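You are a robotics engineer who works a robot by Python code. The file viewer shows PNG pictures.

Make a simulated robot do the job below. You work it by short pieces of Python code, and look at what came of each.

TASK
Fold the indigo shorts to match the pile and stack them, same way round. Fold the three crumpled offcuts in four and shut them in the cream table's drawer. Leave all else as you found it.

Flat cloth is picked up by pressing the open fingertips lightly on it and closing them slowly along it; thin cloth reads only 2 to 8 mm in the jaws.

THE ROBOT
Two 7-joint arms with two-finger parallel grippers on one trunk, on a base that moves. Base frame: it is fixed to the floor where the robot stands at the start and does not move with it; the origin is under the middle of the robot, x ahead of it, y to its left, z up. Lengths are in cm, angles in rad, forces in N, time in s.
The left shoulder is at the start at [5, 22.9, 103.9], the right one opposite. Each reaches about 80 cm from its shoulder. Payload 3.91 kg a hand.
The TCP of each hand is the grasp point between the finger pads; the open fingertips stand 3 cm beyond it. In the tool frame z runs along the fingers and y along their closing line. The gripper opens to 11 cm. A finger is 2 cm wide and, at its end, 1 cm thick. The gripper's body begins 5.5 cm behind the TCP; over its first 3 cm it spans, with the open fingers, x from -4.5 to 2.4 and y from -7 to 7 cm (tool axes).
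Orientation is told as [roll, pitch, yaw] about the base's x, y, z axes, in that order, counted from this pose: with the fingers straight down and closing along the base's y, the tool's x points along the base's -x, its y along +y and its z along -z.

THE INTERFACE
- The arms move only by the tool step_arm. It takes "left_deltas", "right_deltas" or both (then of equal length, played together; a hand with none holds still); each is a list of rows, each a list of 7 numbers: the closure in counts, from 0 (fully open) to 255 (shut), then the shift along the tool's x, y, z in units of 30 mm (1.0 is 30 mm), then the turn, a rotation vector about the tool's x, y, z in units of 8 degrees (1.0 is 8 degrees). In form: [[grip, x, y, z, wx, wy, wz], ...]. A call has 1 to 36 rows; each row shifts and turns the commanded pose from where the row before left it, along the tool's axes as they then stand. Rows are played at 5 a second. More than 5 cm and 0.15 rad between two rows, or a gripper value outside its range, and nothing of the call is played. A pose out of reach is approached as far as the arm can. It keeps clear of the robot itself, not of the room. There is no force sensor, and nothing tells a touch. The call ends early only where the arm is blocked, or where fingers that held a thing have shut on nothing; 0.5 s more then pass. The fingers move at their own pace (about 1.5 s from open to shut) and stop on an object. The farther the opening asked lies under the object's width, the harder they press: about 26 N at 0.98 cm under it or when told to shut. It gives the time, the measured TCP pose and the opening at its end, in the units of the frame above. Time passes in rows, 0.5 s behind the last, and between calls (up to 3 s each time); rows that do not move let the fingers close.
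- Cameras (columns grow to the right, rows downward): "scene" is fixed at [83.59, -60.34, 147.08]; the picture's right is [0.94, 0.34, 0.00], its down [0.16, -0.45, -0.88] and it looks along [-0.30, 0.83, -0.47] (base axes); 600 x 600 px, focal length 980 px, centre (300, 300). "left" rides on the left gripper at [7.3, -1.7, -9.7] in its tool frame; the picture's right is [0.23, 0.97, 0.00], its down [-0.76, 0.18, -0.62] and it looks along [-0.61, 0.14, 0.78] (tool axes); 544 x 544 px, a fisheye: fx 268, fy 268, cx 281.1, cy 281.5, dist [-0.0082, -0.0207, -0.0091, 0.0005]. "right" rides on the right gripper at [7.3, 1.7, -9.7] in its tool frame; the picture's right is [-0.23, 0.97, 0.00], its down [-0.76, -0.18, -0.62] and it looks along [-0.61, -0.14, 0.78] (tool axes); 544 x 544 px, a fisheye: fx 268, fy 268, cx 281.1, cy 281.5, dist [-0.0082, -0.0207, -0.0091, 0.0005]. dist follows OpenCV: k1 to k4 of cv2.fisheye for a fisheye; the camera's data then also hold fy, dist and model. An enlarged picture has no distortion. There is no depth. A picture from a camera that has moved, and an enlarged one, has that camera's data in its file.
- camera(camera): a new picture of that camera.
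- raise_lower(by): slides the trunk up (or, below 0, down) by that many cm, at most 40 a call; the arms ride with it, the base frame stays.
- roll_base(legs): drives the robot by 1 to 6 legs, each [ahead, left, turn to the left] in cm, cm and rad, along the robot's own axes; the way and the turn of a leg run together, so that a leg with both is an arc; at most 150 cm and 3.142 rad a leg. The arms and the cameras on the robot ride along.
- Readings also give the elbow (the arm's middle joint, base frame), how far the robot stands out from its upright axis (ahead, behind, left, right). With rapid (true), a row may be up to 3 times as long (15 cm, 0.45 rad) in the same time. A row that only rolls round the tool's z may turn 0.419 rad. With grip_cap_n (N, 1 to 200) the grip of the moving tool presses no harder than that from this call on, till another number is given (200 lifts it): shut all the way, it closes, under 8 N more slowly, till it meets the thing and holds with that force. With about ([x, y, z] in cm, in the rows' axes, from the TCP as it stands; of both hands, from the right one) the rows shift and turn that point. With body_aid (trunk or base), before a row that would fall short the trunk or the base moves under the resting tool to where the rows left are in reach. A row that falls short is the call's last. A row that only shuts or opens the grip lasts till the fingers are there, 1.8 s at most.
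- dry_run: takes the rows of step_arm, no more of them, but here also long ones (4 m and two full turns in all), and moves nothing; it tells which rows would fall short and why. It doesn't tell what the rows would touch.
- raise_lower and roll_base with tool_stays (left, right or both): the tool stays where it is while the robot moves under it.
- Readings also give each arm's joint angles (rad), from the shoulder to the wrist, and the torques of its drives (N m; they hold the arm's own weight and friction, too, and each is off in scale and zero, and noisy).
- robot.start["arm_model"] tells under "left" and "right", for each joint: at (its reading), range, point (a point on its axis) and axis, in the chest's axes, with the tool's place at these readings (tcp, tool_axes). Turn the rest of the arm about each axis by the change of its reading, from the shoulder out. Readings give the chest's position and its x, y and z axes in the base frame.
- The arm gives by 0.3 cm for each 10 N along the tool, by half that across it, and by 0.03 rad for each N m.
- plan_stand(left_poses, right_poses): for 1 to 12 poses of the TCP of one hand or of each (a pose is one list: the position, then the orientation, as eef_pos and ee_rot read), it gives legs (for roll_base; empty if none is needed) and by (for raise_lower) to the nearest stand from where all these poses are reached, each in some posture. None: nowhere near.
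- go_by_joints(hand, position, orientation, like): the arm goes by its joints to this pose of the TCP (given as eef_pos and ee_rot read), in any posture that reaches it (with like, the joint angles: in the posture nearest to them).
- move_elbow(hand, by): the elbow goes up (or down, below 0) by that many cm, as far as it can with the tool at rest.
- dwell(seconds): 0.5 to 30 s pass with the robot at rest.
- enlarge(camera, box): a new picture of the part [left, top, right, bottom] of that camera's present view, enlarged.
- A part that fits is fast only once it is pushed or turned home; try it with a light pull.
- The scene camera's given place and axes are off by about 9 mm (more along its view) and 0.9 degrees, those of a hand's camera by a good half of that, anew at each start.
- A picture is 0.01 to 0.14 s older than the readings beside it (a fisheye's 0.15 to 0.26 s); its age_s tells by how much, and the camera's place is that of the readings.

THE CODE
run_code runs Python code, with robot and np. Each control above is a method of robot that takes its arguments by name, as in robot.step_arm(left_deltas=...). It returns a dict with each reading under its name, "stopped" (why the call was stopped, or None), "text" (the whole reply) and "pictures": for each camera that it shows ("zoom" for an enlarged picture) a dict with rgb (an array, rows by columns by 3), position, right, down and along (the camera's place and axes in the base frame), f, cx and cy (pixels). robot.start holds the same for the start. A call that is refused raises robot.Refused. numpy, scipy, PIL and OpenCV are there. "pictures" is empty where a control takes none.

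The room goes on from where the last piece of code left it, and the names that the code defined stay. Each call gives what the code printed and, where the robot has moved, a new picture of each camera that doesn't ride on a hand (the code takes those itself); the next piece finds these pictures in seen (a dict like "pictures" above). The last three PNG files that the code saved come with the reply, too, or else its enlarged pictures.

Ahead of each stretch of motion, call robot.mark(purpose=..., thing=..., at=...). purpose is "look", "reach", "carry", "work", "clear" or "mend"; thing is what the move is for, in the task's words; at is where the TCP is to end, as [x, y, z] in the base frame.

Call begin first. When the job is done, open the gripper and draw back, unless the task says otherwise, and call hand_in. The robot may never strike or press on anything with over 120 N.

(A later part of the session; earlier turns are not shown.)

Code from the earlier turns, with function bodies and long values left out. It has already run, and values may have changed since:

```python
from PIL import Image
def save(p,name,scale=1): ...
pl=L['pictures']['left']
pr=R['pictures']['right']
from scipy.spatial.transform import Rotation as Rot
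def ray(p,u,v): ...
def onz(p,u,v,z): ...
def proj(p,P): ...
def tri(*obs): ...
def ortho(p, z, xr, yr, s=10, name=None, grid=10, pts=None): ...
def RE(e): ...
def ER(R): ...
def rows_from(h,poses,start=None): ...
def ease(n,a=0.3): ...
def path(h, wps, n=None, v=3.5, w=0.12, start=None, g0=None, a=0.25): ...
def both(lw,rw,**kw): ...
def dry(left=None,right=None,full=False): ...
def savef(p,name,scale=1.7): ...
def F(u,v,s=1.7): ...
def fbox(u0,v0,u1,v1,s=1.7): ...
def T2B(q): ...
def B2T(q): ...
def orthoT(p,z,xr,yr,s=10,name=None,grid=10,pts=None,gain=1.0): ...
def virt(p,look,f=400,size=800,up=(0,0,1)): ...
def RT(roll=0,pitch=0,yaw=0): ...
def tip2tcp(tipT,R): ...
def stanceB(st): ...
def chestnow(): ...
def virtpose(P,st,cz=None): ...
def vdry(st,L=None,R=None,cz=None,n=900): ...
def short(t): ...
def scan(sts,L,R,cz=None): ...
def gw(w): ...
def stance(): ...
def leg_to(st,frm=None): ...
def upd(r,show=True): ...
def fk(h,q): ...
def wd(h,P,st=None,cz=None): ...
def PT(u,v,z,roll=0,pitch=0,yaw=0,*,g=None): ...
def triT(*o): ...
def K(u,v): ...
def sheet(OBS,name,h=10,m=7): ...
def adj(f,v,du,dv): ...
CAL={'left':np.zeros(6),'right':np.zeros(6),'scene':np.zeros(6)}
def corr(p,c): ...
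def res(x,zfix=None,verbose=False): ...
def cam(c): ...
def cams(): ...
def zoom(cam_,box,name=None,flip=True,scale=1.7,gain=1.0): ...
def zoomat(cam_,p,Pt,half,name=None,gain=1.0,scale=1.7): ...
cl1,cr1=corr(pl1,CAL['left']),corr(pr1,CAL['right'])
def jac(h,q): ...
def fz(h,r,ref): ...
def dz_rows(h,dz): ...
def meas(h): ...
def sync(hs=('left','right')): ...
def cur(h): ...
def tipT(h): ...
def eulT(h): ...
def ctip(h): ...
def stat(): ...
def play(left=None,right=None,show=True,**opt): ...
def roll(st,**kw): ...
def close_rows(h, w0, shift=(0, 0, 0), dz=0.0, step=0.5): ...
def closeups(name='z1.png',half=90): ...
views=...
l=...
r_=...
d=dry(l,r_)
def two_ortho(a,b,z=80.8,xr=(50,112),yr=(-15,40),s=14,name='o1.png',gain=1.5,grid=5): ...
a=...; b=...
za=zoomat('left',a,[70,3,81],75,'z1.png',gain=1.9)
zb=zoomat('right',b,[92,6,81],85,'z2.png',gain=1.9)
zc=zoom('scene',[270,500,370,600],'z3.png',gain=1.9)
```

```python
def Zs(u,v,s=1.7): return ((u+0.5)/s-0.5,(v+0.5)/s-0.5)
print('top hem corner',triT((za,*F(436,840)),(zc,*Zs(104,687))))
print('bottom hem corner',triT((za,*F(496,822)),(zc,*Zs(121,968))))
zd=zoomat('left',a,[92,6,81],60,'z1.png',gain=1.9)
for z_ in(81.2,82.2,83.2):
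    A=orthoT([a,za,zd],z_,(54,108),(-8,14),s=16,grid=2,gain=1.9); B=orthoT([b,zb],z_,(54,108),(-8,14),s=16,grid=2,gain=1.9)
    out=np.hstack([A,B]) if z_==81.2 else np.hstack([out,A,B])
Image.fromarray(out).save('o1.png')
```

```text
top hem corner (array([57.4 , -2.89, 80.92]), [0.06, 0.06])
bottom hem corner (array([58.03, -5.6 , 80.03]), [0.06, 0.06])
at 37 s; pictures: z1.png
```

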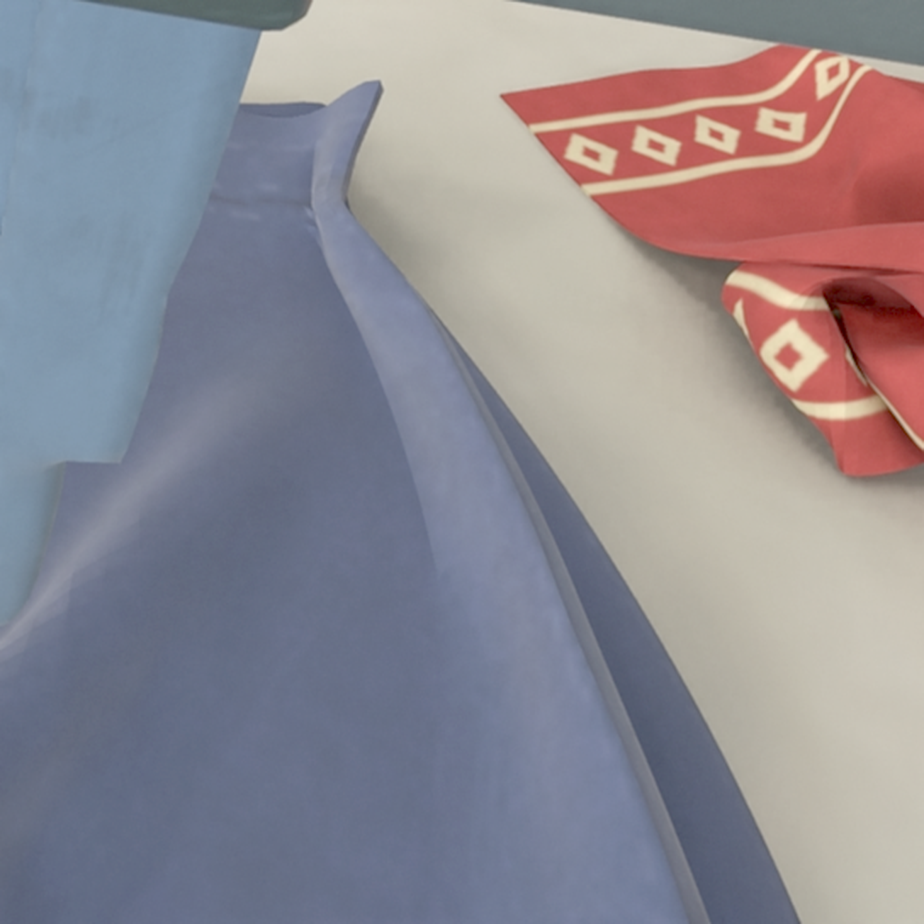

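View /workdir/runs/start0/o1.png

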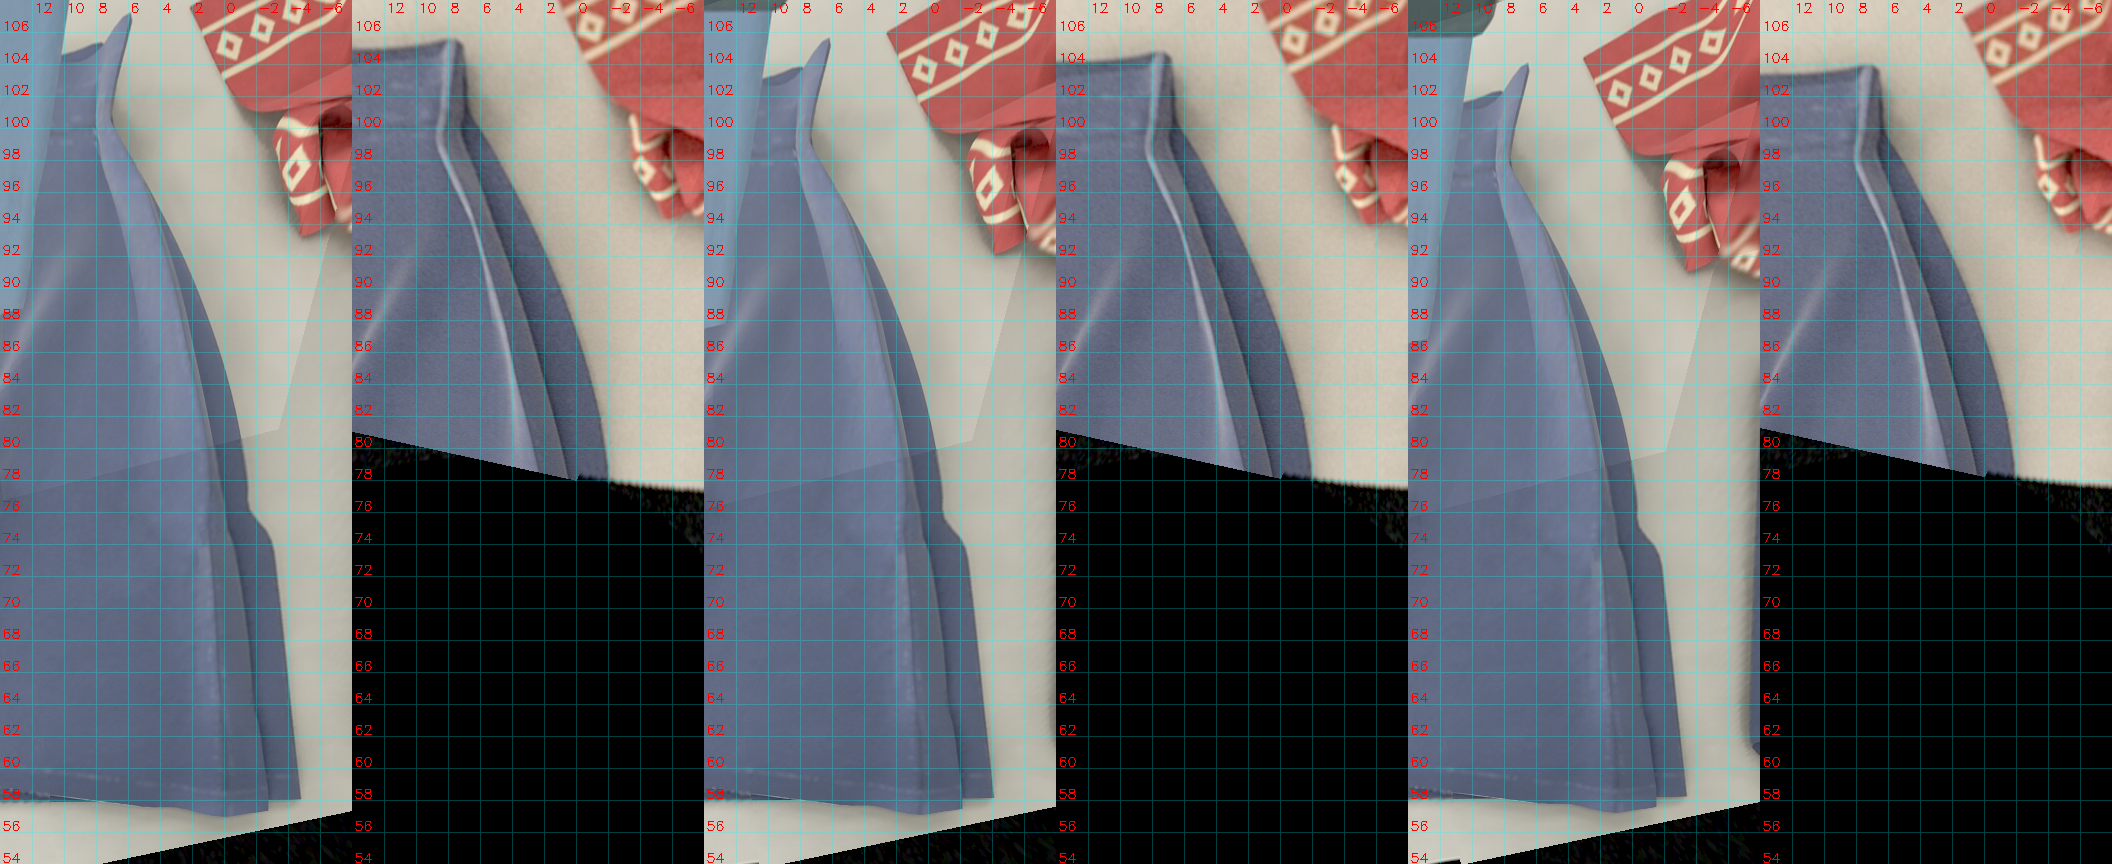

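```python
robot.mark(purpose='reach',thing='the indigo shorts: top side seam',at=list(T2B([78,2.7,84.5])))
r_=path('right',[PT(78,2.7,86,0,-0.1)]); d=dry(None,r_)
if 'every row' in d['text']:
    play(None,r_); a,b=cams()
    zb=zoomat('right',b,[76,2.5,82],85,'z1.png',gain=1.9)
    outs=[np.hstack([orthoT([a,za],z_,(64,92),(-6,10),s=20,grid=2,gain=1.9),orthoT([b,zb],z_,(64,92),(-6,10),s=20,grid=2,gain=1.9)]) for z_ in(82,83)]
    Image.fromarray(np.hstack(outs)).save('o1.png')
```

```text
every row is in reach
t 39.5 stopped None stance [29.733 -2.183  0.551] cz 103.88
  left tip [ 70.04  18.01 100.  ] off [ 0.04  0.01 -0.  ] rpy [-0.  -0.2  0. ] w 3.51 elb [ 45.  38. 114.] q [ 1.91  0.19 -1.42  1.51  1.75 -1.66  0.82]
  right tip [77.88  2.68 86.02] off [-0.12 -0.02  0.02] rpy [ 0.  -0.1 -0. ] w 3.4 elb [ 76. -27. 105.] q [ 1.62  0.88 -1.5   1.97  1.54 -1.66  1.64]
at 39 s; pictures: scene, z1.png, o1.png
```

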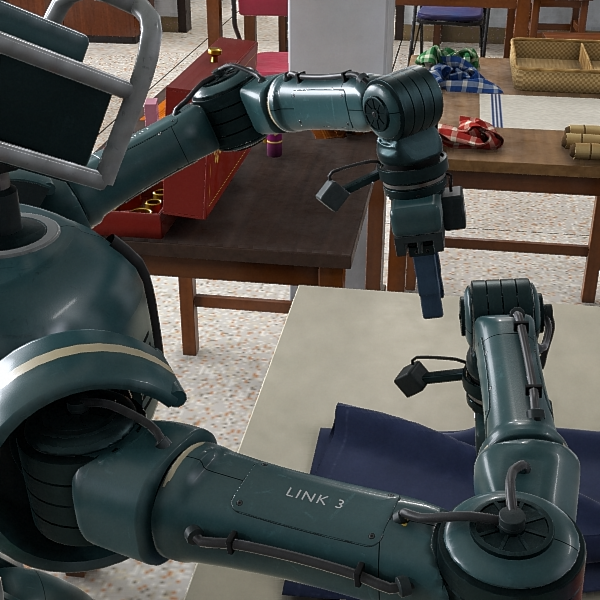

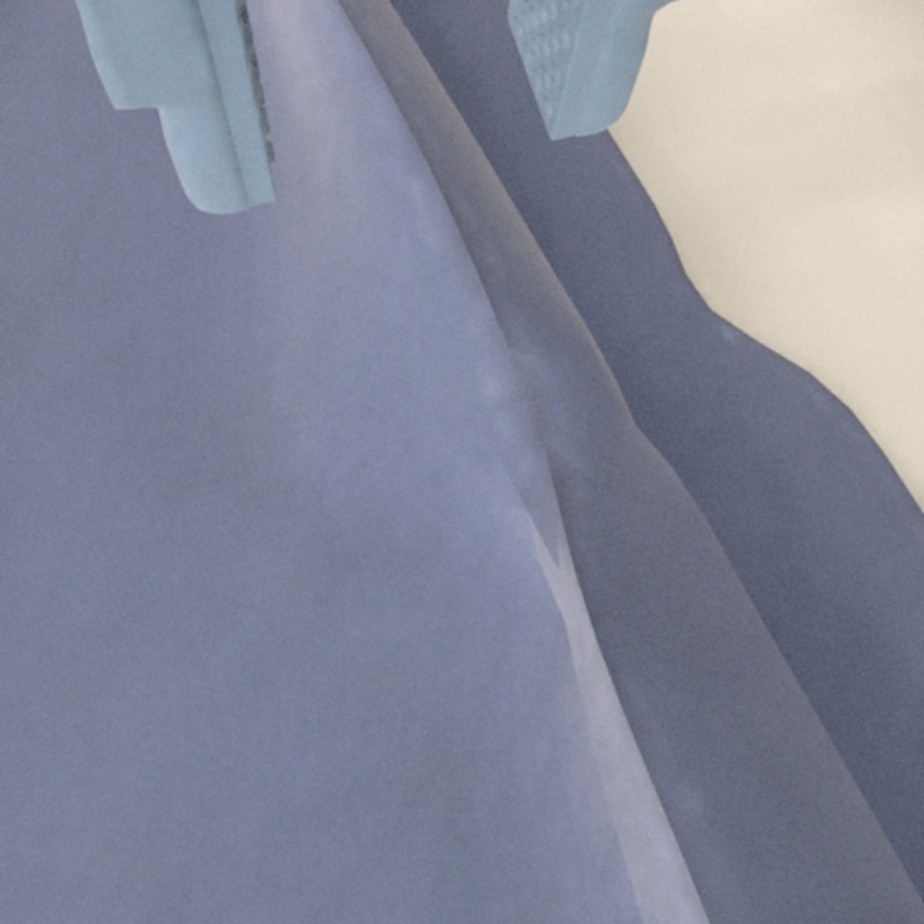

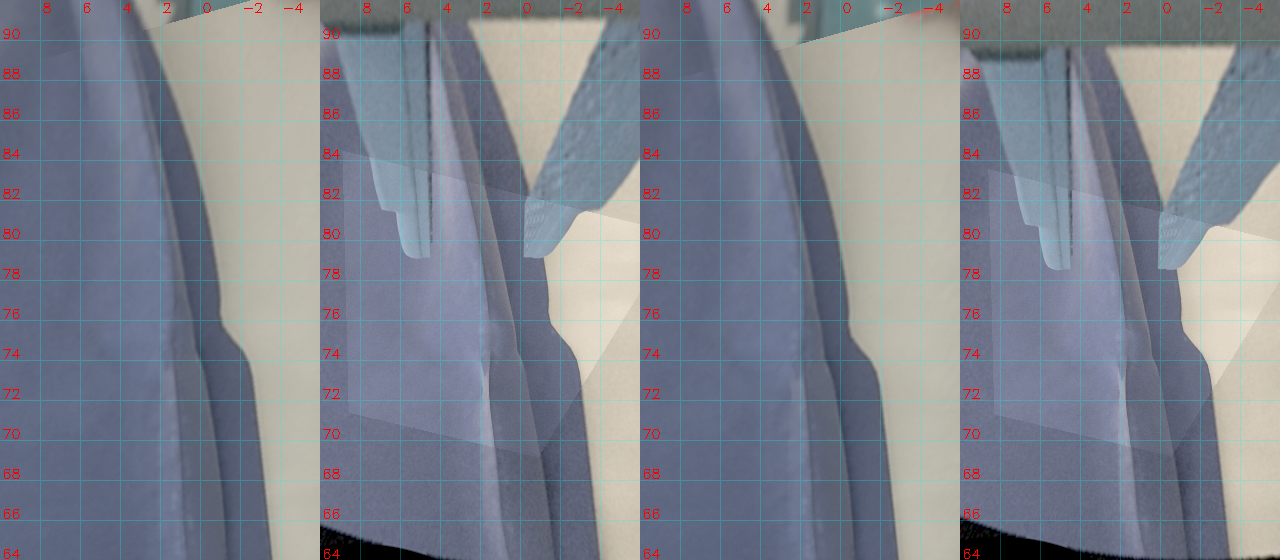

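```python
robot.mark(purpose='work',thing='the indigo shorts: draw the top side seam out to the edge',at=list(T2B([76.5,-2,84.5])))
r_=path('right',[PT(77,2.0,81.2,0,-0.1)],n=5)
play(None,r_,show=False); r=play(None,close_rows('right',3.6,step=0.9))
b=cam('right'); zb=zoomat('right',b,[76,2.5,82],100,'z1.png',gain=1.9)
```

```text
t 52.5 stopped None stance [29.743 -2.185  0.551] cz 103.65
  left tip [ 70.04  18.   100.  ] off [ 0.04  0.   -0.  ] rpy [-0.  -0.2  0. ] w 3.51 elb [ 45.  38. 114.] q [ 1.91  0.18 -1.42  1.51  1.75 -1.66  0.81]
  right tip [76.95  1.97 81.25] off [-0.05 -0.03  0.05] rpy [ 0.  -0.1 -0. ] w 0.26 elb [ 76. -28. 104.] q [ 1.57  0.91 -1.59  2.03  1.47 -1.57  1.67]
at 53 s; pictures: scene, z1.png
```

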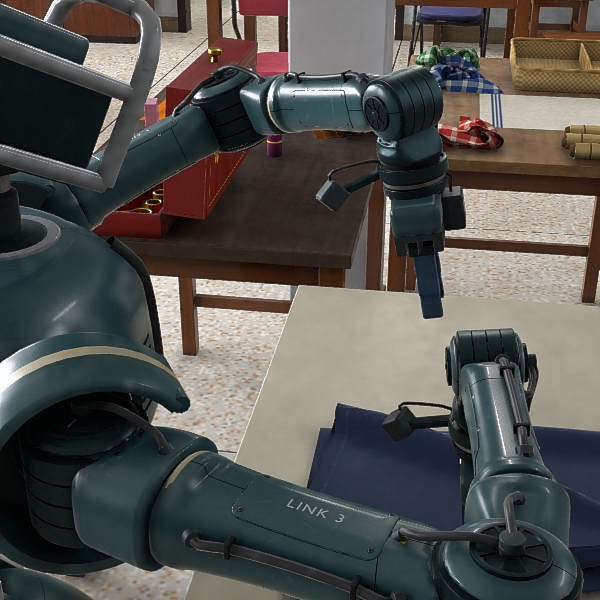

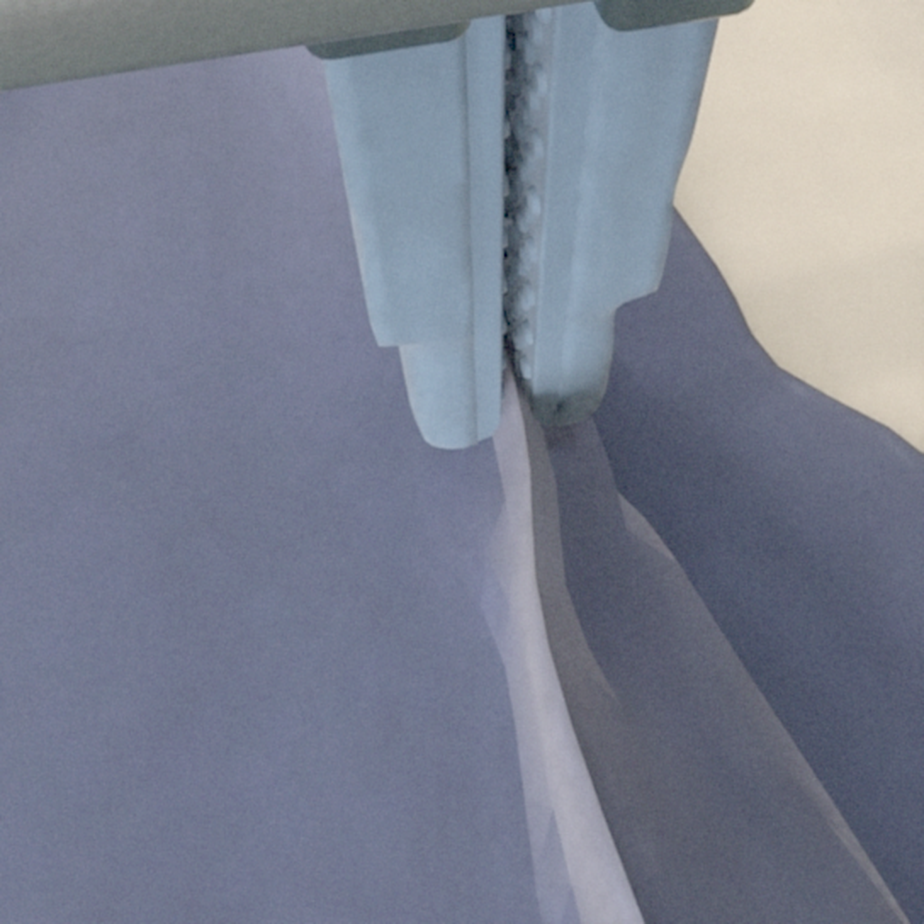

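```python
r_=path('right',[PT(76.8,0.5,83,0.15,-0.1),PT(76.5,-1.6,81.9,0.35,-0.1)],n=7)
play(None,r_); a,b=views()
two_ortho(a,b)
```

```text
t 54.3 stopped None stance [29.751 -2.197  0.551] cz 103.65
  left tip [ 70.04  18.   100.  ] off [ 0.04  0.   -0.  ] rpy [-0.  -0.2  0. ] w 3.51 elb [ 45.  38. 114.] q [ 1.91  0.18 -1.42  1.51  1.75 -1.66  0.81]
  right tip [76.45 -1.66 81.89] off [-0.05 -0.06 -0.01] rpy [ 0.35 -0.1  -0.  ] w 0.26 elb [ 70. -39. 103.] q [ 1.47  1.31 -1.51  2.24  1.46 -1.2   1.48]
at 55 s; pictures: scene, v.png, o1.png
```

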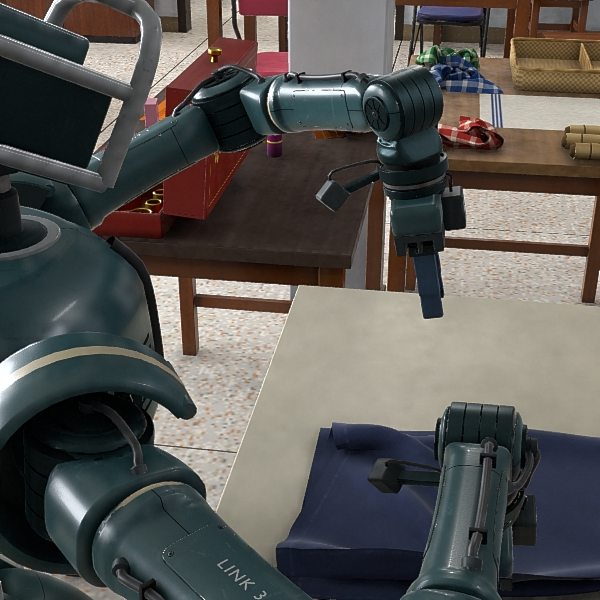

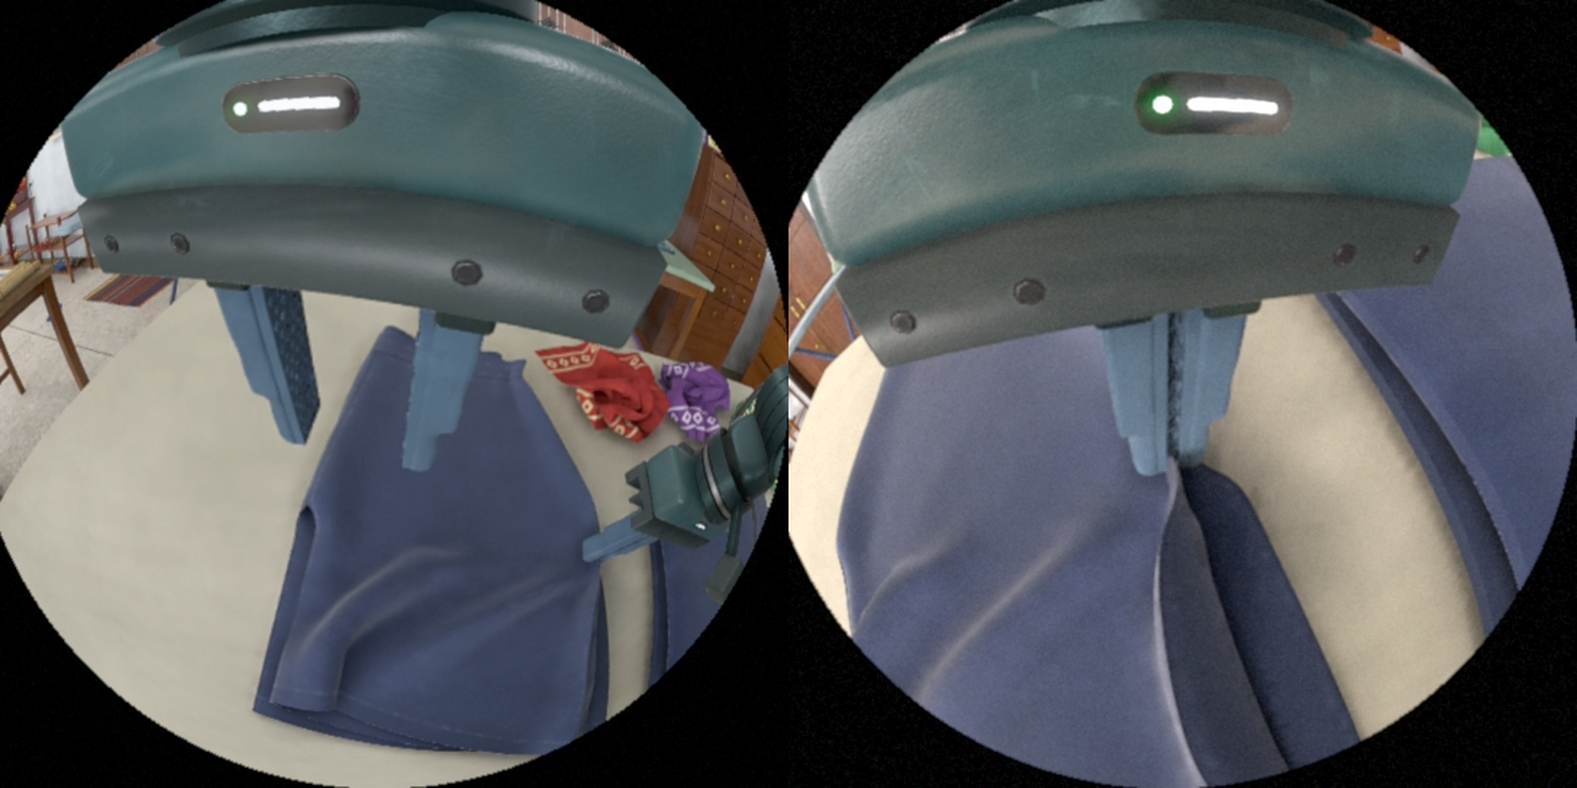

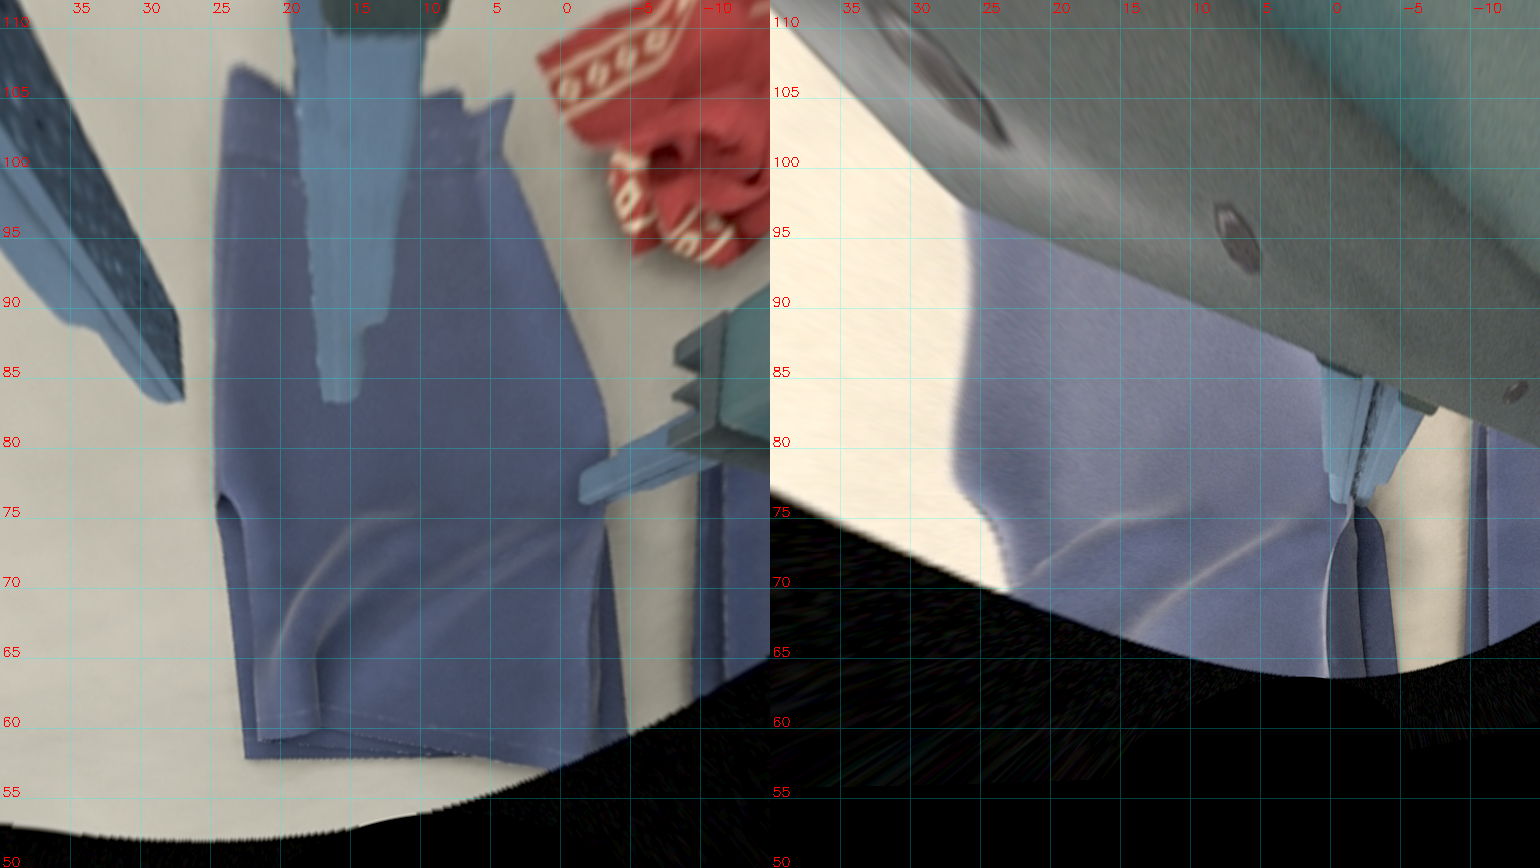

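```python
cl0,cr0=corr(pl,CAL['left']),corr(pr,CAL['right'])
va=virt(cr0,T2B([50,-22,70]),f=700,size=700); vb=virt(cl0,T2B([50,-22,70]),f=1400,size=700)
Image.fromarray(np.hstack([vb['rgb'],va['rgb']])).save('v.png')
vc=virt(cr1,T2B([48,-30,72]),f=1100,size=700,up=(1,0,0)); Image.fromarray(vc['rgb']).save('z1.png')
```

```text
at 55 s; pictures: v.png, z1.png
```

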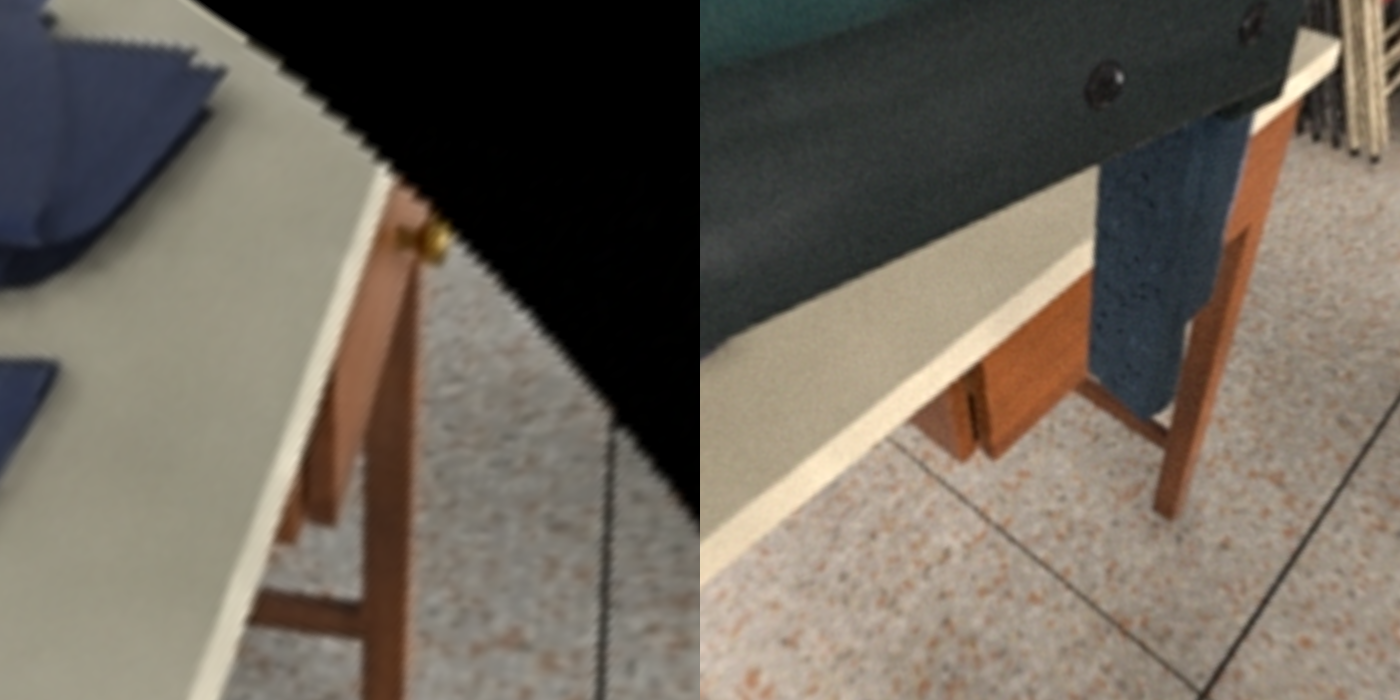

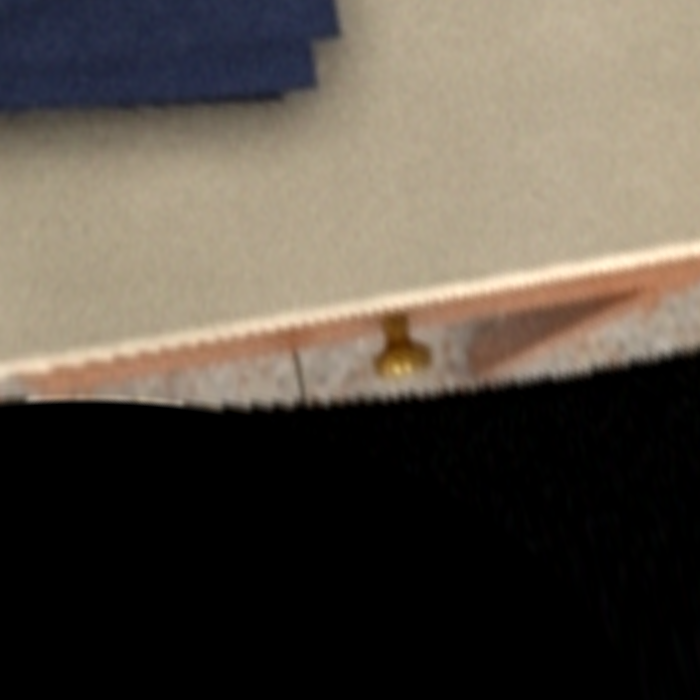

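```python
print('front corner',triT((vb,335,525),(va,297,460)))
print('housing corner',triT((vb,293,545),(va,266,463)))
print('knob',triT((vb,434,241),(vc,402,358)))
print('leg foot',B2T(onz(va,470,520,0)))
def wdT(h,P,st,cz):
    b,hh=stanceB(st); sh=np.array([b[0],b[1],cz])+Rot.from_euler('z',hh).apply([5,22.9 if h=='left' else -22.9,0])
    return float(np.linalg.norm(P[0]-19*P[1].apply([0,0,1])-sh))
res_=[]
for pit in(0,-0.25,-0.4):
  best=[]
  for cu in(24,27):
   for cv in range(-32,-5,3):
    for ph in np.arange(-0.7,0.11,0.1):
     for cz in(104,110,116):
      st=(cu,cv,ph)
      Ls=[PT(87.5,-40,110,-0.0,pit),PT(87.5,-11,84,-0.45,pit)]; Rs=[PT(65.5,-40,110,0,pit),PT(65.5,-11,84,-0.45,pit)]
      m=max([wdT('left',p,st,cz) for p in Ls]+[wdT('right',p,st,cz) for p in Rs]); best.append((round(m,1),cu,cv,round(ph,1),cz))
  best.sort(); print(pit,best[:4],[b for b in best if b[1]==24][:3])
```

```text
front corner (array([ 49.5 , -15.52,  64.14]), [0.08, 0.08])
housing corner (array([ 51.23, -14.05,  63.84]), [0.13, 0.13])
knob (array([ 47.29, -32.75,  70.26]), [0.06, 0.06])
leg foot [ 50.21817367 -53.26185148   0.        ]
0 [(60.8, 27, -14, np.float64(-0.7), 116), (61.5, 27, -17, np.float64(-0.6), 116), (61.6, 27, -17, np.float64(-0.7), 110), (62.2, 27, -20, np.float64(-0.5), 116)] [(63.3, 24, -14, np.float64(-0.7), 116), (63.8, 24, -17, np.float64(-0.6), 116), (64.1, 24, -17, np.float64(-0.7), 110)]
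-0.25 [(57.1, 27, -14, np.float64(-0.7), 116), (57.9, 27, -17, np.float64(-0.7), 110), (57.9, 27, -17, np.float64(-0.6), 116), (58.4, 27, -14, np.float64(-0.7), 110)] [(59.4, 24, -14, np.float64(-0.7), 116), (60.1, 24, -17, np.float64(-0.6), 116), (60.2, 24, -17, np.float64(-0.7), 110)]
-0.4 [(55.1, 27, -14, np.float64(-0.7), 116), (55.8, 27, -17, np.float64(-0.7), 110), (56.1, 27, -17, np.float64(-0.6), 116), (56.1, 27, -14, np.float64(-0.7), 110)] [(57.4, 24, -14, np.float64(-0.7), 116), (57.9, 24, -14, np.float64(-0.7), 110), (58.1, 24, -17, np.float64(-0.7), 110)]
at 55 s; pictures: none, as the robot has not moved
```

```python
H=np.pi/2
ST2=(27,0,-0.1); ST3=(26,-17,-0.7)
Lg=[PT(78.5,23.2,92,0,-0.3,H),PT(78.5,23.2,81,0,-0.3,H),PT(82,21,97,0,-0.3,H-0.3),PT(86,19,111,0,-0.3,0.6)]
Rg=[PT(78.5,1.2,92,0,-0.3,H),PT(78.5,1.2,81,0,-0.3,H),PT(75.5,0,97,0,-0.3,H-0.3),PT(68,6.5,111,0,-0.3,0.6)]
scan([ST2],Lg,Rg)
Ll=[PT(88,-40,111,0,-0.3),PT(88,-38,105,-0.1,-0.3),PT(88,-25,94,-0.2,-0.3),PT(88,-13,84,-0.35,-0.3)]
Rl=[PT(66,-40,111,0,-0.3),PT(66,-38,105,-0.1,-0.3),PT(66,-25,94,-0.2,-0.3),PT(66,-13,84,-0.35,-0.3)]
scan([ST3,(26,-20,-0.7)],Ll,Rl); print([wd('left',p,ST3) for p in Ll],[wd('right',p,ST3) for p in Rl])
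r_=path('right',[PT(76.6,-0.6,81.7,0.3,-0.1)],n=2)+[PT(76.6,-0.7,81.8,0.27,-0.1,g=gw(1.5)),PT(76.6,-0.9,82.1,0.24,-0.1,g=gw(2.5))]
r_+=path('right',[PT(77,-2,87,0.1,-0.15,0.2,g=gw(4)),PT(78.5,1.2,93,0,-0.3,H,g=gw(7))],n=15,start=r_[-1][:2],g0=r_[-1][2])
l=path('left',[PT(78.5,23.2,93,0,-0.3,H,g=gw(7))],n=19)
d=dry(l,r_)
if 'every row' in d['text']:
    robot.mark(purpose='reach',thing='the indigo shorts: cross-fold line',at=list(T2B([78.5,12,84])))
    play(l,r_); a,b=views(); two_ortho(a,b)
```

```text
(27, 0, -0.1) every row is in reach
(26, -17, -0.7) right hand would fall short: row 4 (row 4: joint 2 at its end (1 is at the shoulder); short by 13.1 cm and 0.122 rad
(26, -20, -0.7) right hand would fall short: row 4 (row 4: joint 2 at its end (1 is at the shoulder); short by 16.2 cm and 0.14 rad
[59.7, 54.4, 42.6, 37.4] [52.8, 49.8, 49.0, 55.2]
every row is in reach
t 58.7 stopped None stance [29.737 -2.164  0.551] cz 103.92
  left tip [78.52 23.25 92.95] off [ 0.02  0.05 -0.05] rpy [ 0.   -0.3   1.57] w 6.81 elb [ 51.  28. 112.] q [ 1.84 -0.2  -1.7   0.82  1.62 -1.75  1.99]
  right tip [78.42  1.17 93.02] off [-0.08 -0.03  0.02] rpy [ 0.   -0.3   1.57] w 6.81 elb [ 73. -34. 106.] q [ 1.65  1.1  -1.32  1.98  1.77 -1.55 -0.11]
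at 59 s; pictures: scene, v.png, o1.png
```

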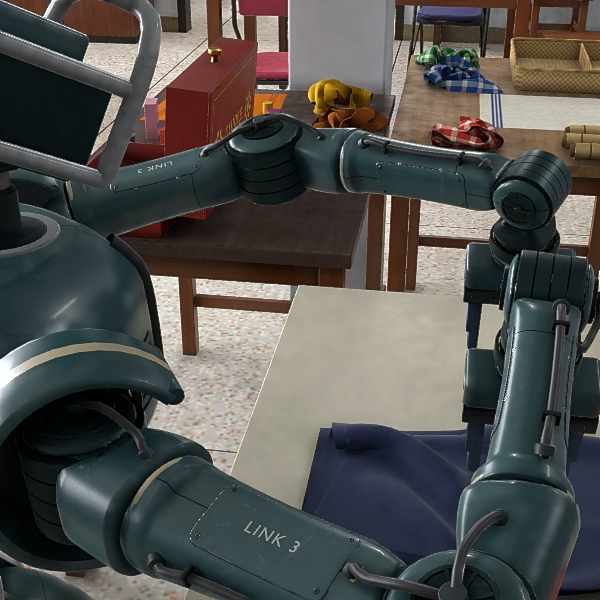

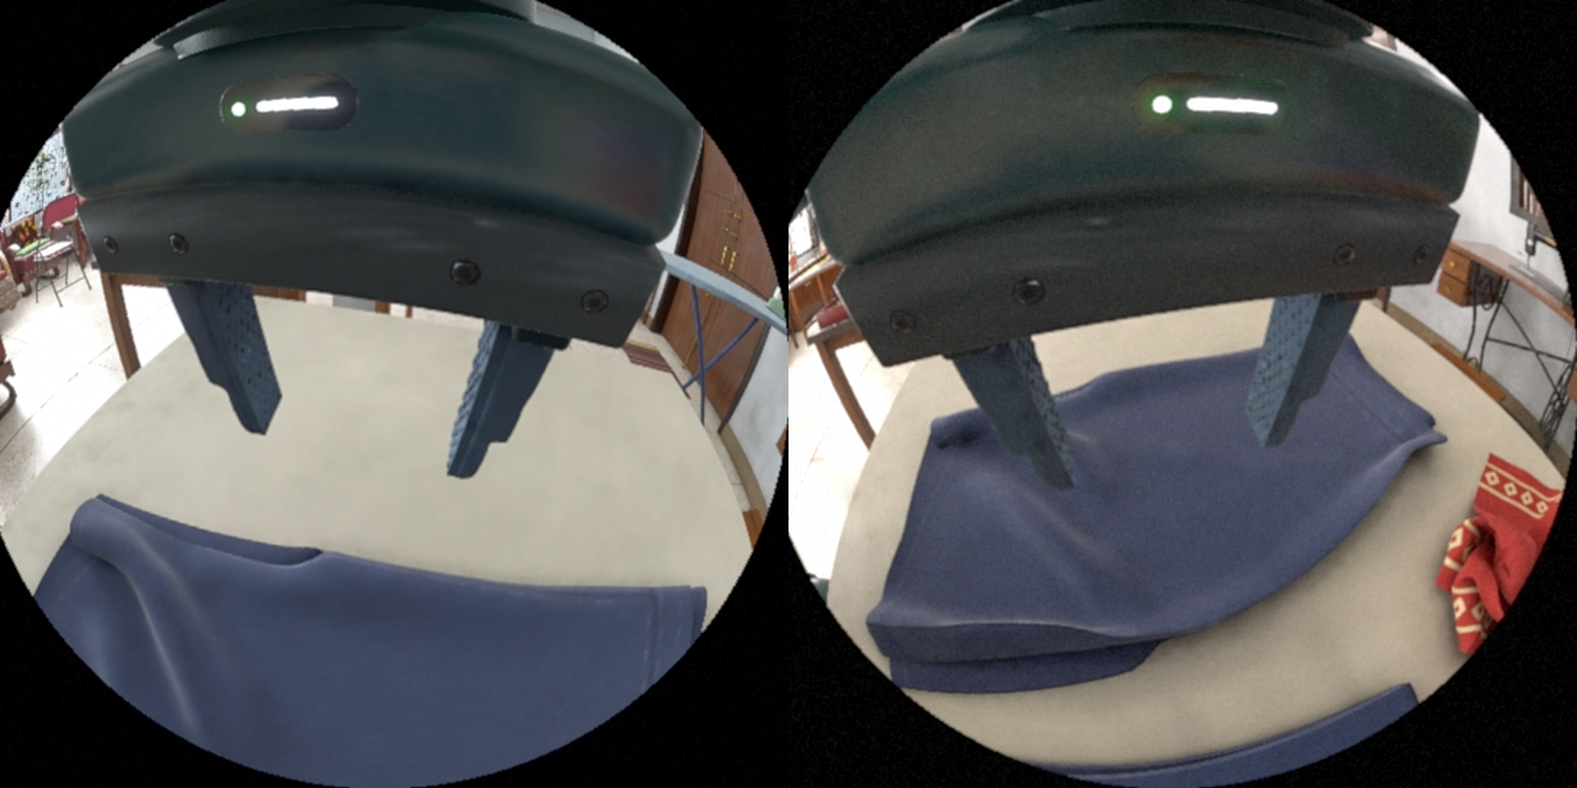

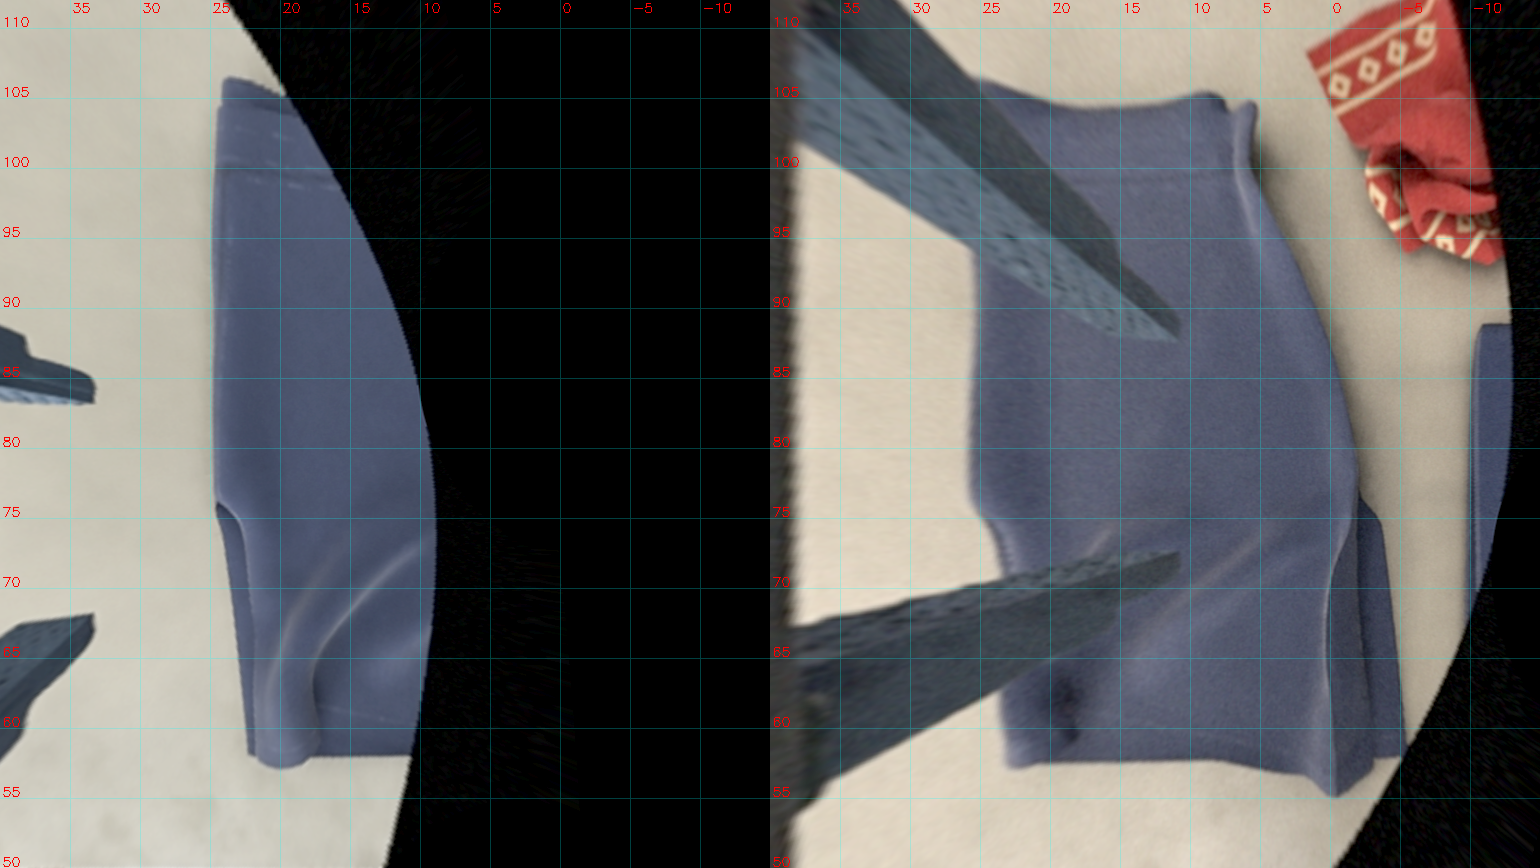

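```python
def wrel(P,st,cz):
    b,hh=stanceB(st); return Rot.from_euler('z',-hh).apply(P[0]-19*P[1].apply([0,0,1])-np.array([b[0],b[1],cz]))
def cost(h,P,st,cz):
    w=wrel(P,st,cz); s=1 if h=='left' else -1
    return max(np.linalg.norm(w-[5,22.9*s,0])-59,-s*w[1]-17, 21-w[0])
for pit,ro in((-0.3,-0.3),(-0.3,0),(-0.45,-0.2),(-0.45,0)):
  best=[]
  Ls=[PT(87.5,-39,107,-0.2,pit),PT(87.5,-13,84,ro,pit)]; Rs=[PT(65.5,-39,107,-0.2,pit),PT(65.5,-13,84,ro,pit)]
  for cu in(26,29):
   for cv in range(-24,-3,2):
    for ph in np.arange(-0.8,0.01,0.1):
     for cz in(104,110):
      st=(cu,cv,ph); m=max([cost('left',p,st,cz) for p in Ls]+[cost('right',p,st,cz) for p in Rs]); best.append((round(float(m),1),cu,cv,round(float(ph),1),cz))
  best.sort(); print(pit,ro,best[:2],[b for b in best if b[1]==26][:2],[b for b in best if b[4]==104][:2])
```

```text
-0.3 -0.3 [(0.5, 29, -12, -0.4, 110), (0.5, 29, -6, -0.6, 110)] [(2.0, 26, -10, -0.5, 110), (2.1, 26, -16, -0.3, 110)] [(1.3, 29, -8, -0.6, 104), (1.7, 29, -14, -0.4, 104)]
-0.3 0 [(-2.5, 29, -10, -0.6, 110), (-2.2, 29, -16, -0.4, 110)] [(-0.6, 26, -10, -0.6, 110), (-0.4, 26, -20, -0.3, 110)] [(-1.1, 29, -8, -0.7, 104), (-0.9, 29, -14, -0.5, 104)]
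-0.45 -0.2 [(-2.3, 29, -4, -0.7, 110), (-2.1, 29, -10, -0.5, 110)] [(-0.6, 26, -10, -0.5, 110), (-0.6, 26, -4, -0.7, 110)] [(-1.4, 29, -6, -0.7, 104), (-1.1, 29, -14, -0.4, 104)]
-0.45 0 [(-4.0, 29, -4, -0.8, 110), (-3.8, 29, -6, -0.7, 110)] [(-2.6, 26, -16, -0.4, 110), (-2.6, 26, -10, -0.6, 110)] [(-2.8, 29, -8, -0.7, 104), (-2.6, 29, -6, -0.8, 104)]
at 59 s; pictures: none, as the robot has not moved
```

```python
for pit,ro in((-0.3,-0.25),(-0.4,-0.25)):
  best=[]
  Ls=[PT(87.5,-39,107,-0.2,pit),PT(87.5,-13,84,ro,pit),PT(78.5,23,81,0,pit,H)]; Rs=[PT(65.5,-39,107,-0.2,pit),PT(65.5,-13,84,ro,pit),PT(78.5,1.2,81,0,pit,H)]
  for cu in(30,31.5,33):
   for cv in range(-18,0,2):
    for ph in np.arange(-0.8,-0.1,0.05):
      st=(cu,cv,ph); m=max([cost('left',p,st,104) for p in Ls]+[cost('right',p,st,104) for p in Rs]); best.append((round(float(m),1),cu,cv,round(float(ph),2)))
  best.sort(); print(pit,ro,[[b for b in best if b[1]==c][:3] for c in(30,31.5,33)])
pit=-0.4
Lg=[PT(78.5,23.2,92,0,pit,H),PT(78.5,23.2,81,0,pit,H),PT(80,20,100,0,pit,H-0.2),PT(86,-5,112,0,pit,0.7),PT(88,-39,109,-0.2,pit),PT(88,-25,94,-0.2,pit),PT(88,-13,84,-0.25,pit)]
Rg=[PT(78.5,1.2,92,0,pit,H),PT(78.5,1.2,81,0,pit,H),PT(76,-1,100,0,pit,H-0.2),PT(69,-19,112,0,pit,0.7),PT(66,-39,109,-0.2,pit),PT(66,-25,94,-0.2,pit),PT(66,-13,84,-0.25,pit)]
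scan([(31.5,-8,-0.55),(31.5,-10,-0.5),(32,-9,-0.5)],Lg,Rg)
```

```text
-0.3 -0.25 [[(3.2, 30, -18, -0.15), (3.5, 30, -16, -0.2), (3.7, 30, -14, -0.25)], [(2.6, 31.5, -18, -0.15), (2.8, 31.5, -16, -0.2), (3.1, 31.5, -14, -0.25)], [(2.4, 33, -18, -0.15), (2.5, 33, -16, -0.2), (2.5, 33, -16, -0.15)]]
-0.4 -0.25 [[(1.5, 30, -18, -0.15), (1.8, 30, -16, -0.2), (2.2, 30, -14, -0.25)], [(0.6, 31.5, -18, -0.15), (0.9, 31.5, -16, -0.2), (1.2, 31.5, -14, -0.25)], [(0.3, 33, -18, -0.15), (0.5, 33, -16, -0.2), (0.7, 33, -14, -0.25)]]
(31.5, -8, -0.55) left hand would fall short: row 1, 2, 3, 4 (row 1: joint 3, 6 at its end (1 is at the shoulder); short by 10.1 cm and 0.175 rad | right hand would fall short: row 1, 2, 3 (row 1: joint 2 at its end (1 is at the shoulder); short by 4.7 cm and 0.105 rad; the last pose is in reach with the trunk moved by 5.0 cm
(31.5, -10, -0.5) left hand would fall short: row 1, 2, 3, 4 (row 1: joint 3, 6 at its end (1 is at the shoulder); short by 9.2 cm and 0.157 rad | right hand would fall short: row 1, 2, 3 (row 1: joint 2 at its end (1 is at the shoulder); short by 4.5 cm and 0.087 rad; the last pose is in reach with the trunk moved by 5.0 cm
(32, -9, -0.5) left hand would fall short: row 1, 2, 3, 4 (row 1: joint 3, 6 at its end (1 is at the shoulder); short by 8.4 cm and 0.14 rad | right hand would fall short: row 1, 2, 3 (row 1: joint 2 at its end (1 is at the shoulder); short by 3.4 cm and 0.07 rad; the last pose is in reach with the trunk moved by 5.0 cm
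at 59 s; pictures: scene
```

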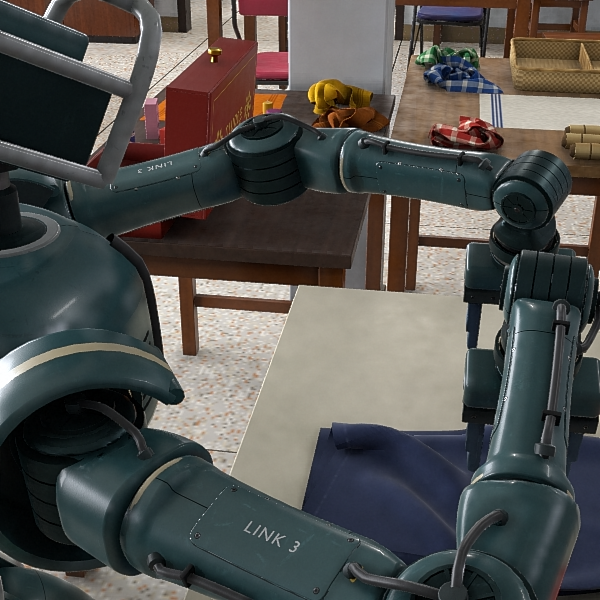

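```python
STB=(29.5,-8,-0.6); pit=-0.4
Ll=[PT(88,-39,109.5,-0.15,pit),PT(88,-25,94,-0.2,pit),PT(88,-13,84,-0.2,pit)]
Rl=[PT(66,-39,109.5,-0.15,pit),PT(66,-25,94,-0.2,pit),PT(66,-13,84,-0.2,pit)]
print([round(cost('left',p,STB,104),1) for p in Ll],[round(cost('right',p,STB,104),1) for p in Rl])
scan([STB,(30,-9,-0.6),(30,-7,-0.65)],Ll,Rl)
l,r_=both([PT(78.7,22.9,83,0,pit,H)],[PT(78.7,1.4,83,0,pit,H)],v=2.5)
d=dry(l,r_)
if 'every row' in d['text']:
    ref=play(l,r_,show=False)
    l,r_=both([PT(78.7,22.9,80.85,0,pit,H)],[PT(78.7,1.4,80.85,0,pit,H)],n=4)
    r=play(l,r_); print([fz(h,r,ref) for h in('left','right')]); closeups(half=115)
```

```text
[np.float64(1.5), np.float64(-14.1), np.float64(-20.7)] [np.float64(-13.8), np.float64(-9.3), np.float64(-1.7)]
(29.5, -8, -0.6) every row is in reach
(30, -9, -0.6) every row is in reach
(30, -7, -0.65) every row is in reach
every row is in reach
t 61.6 stopped None stance [29.698 -2.207  0.551] cz 104.07
  left tip [78.7  22.92 80.99] off [-0.    0.02  0.14] rpy [-0.   -0.4   1.57] w 7.07 elb [ 52.  28. 106.] q [ 1.65 -0.24 -1.85  0.86  1.48 -1.6   2.12]
  right tip [78.61  1.35 81.08] off [-0.09 -0.05  0.23] rpy [-0.   -0.4   1.57] w 6.81 elb [ 72. -36. 102.] q [ 1.37  1.2  -1.44  2.06  1.56 -1.17 -0.18]
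[4.4, 4.8]
at 62 s; pictures: scene, z1.png
```

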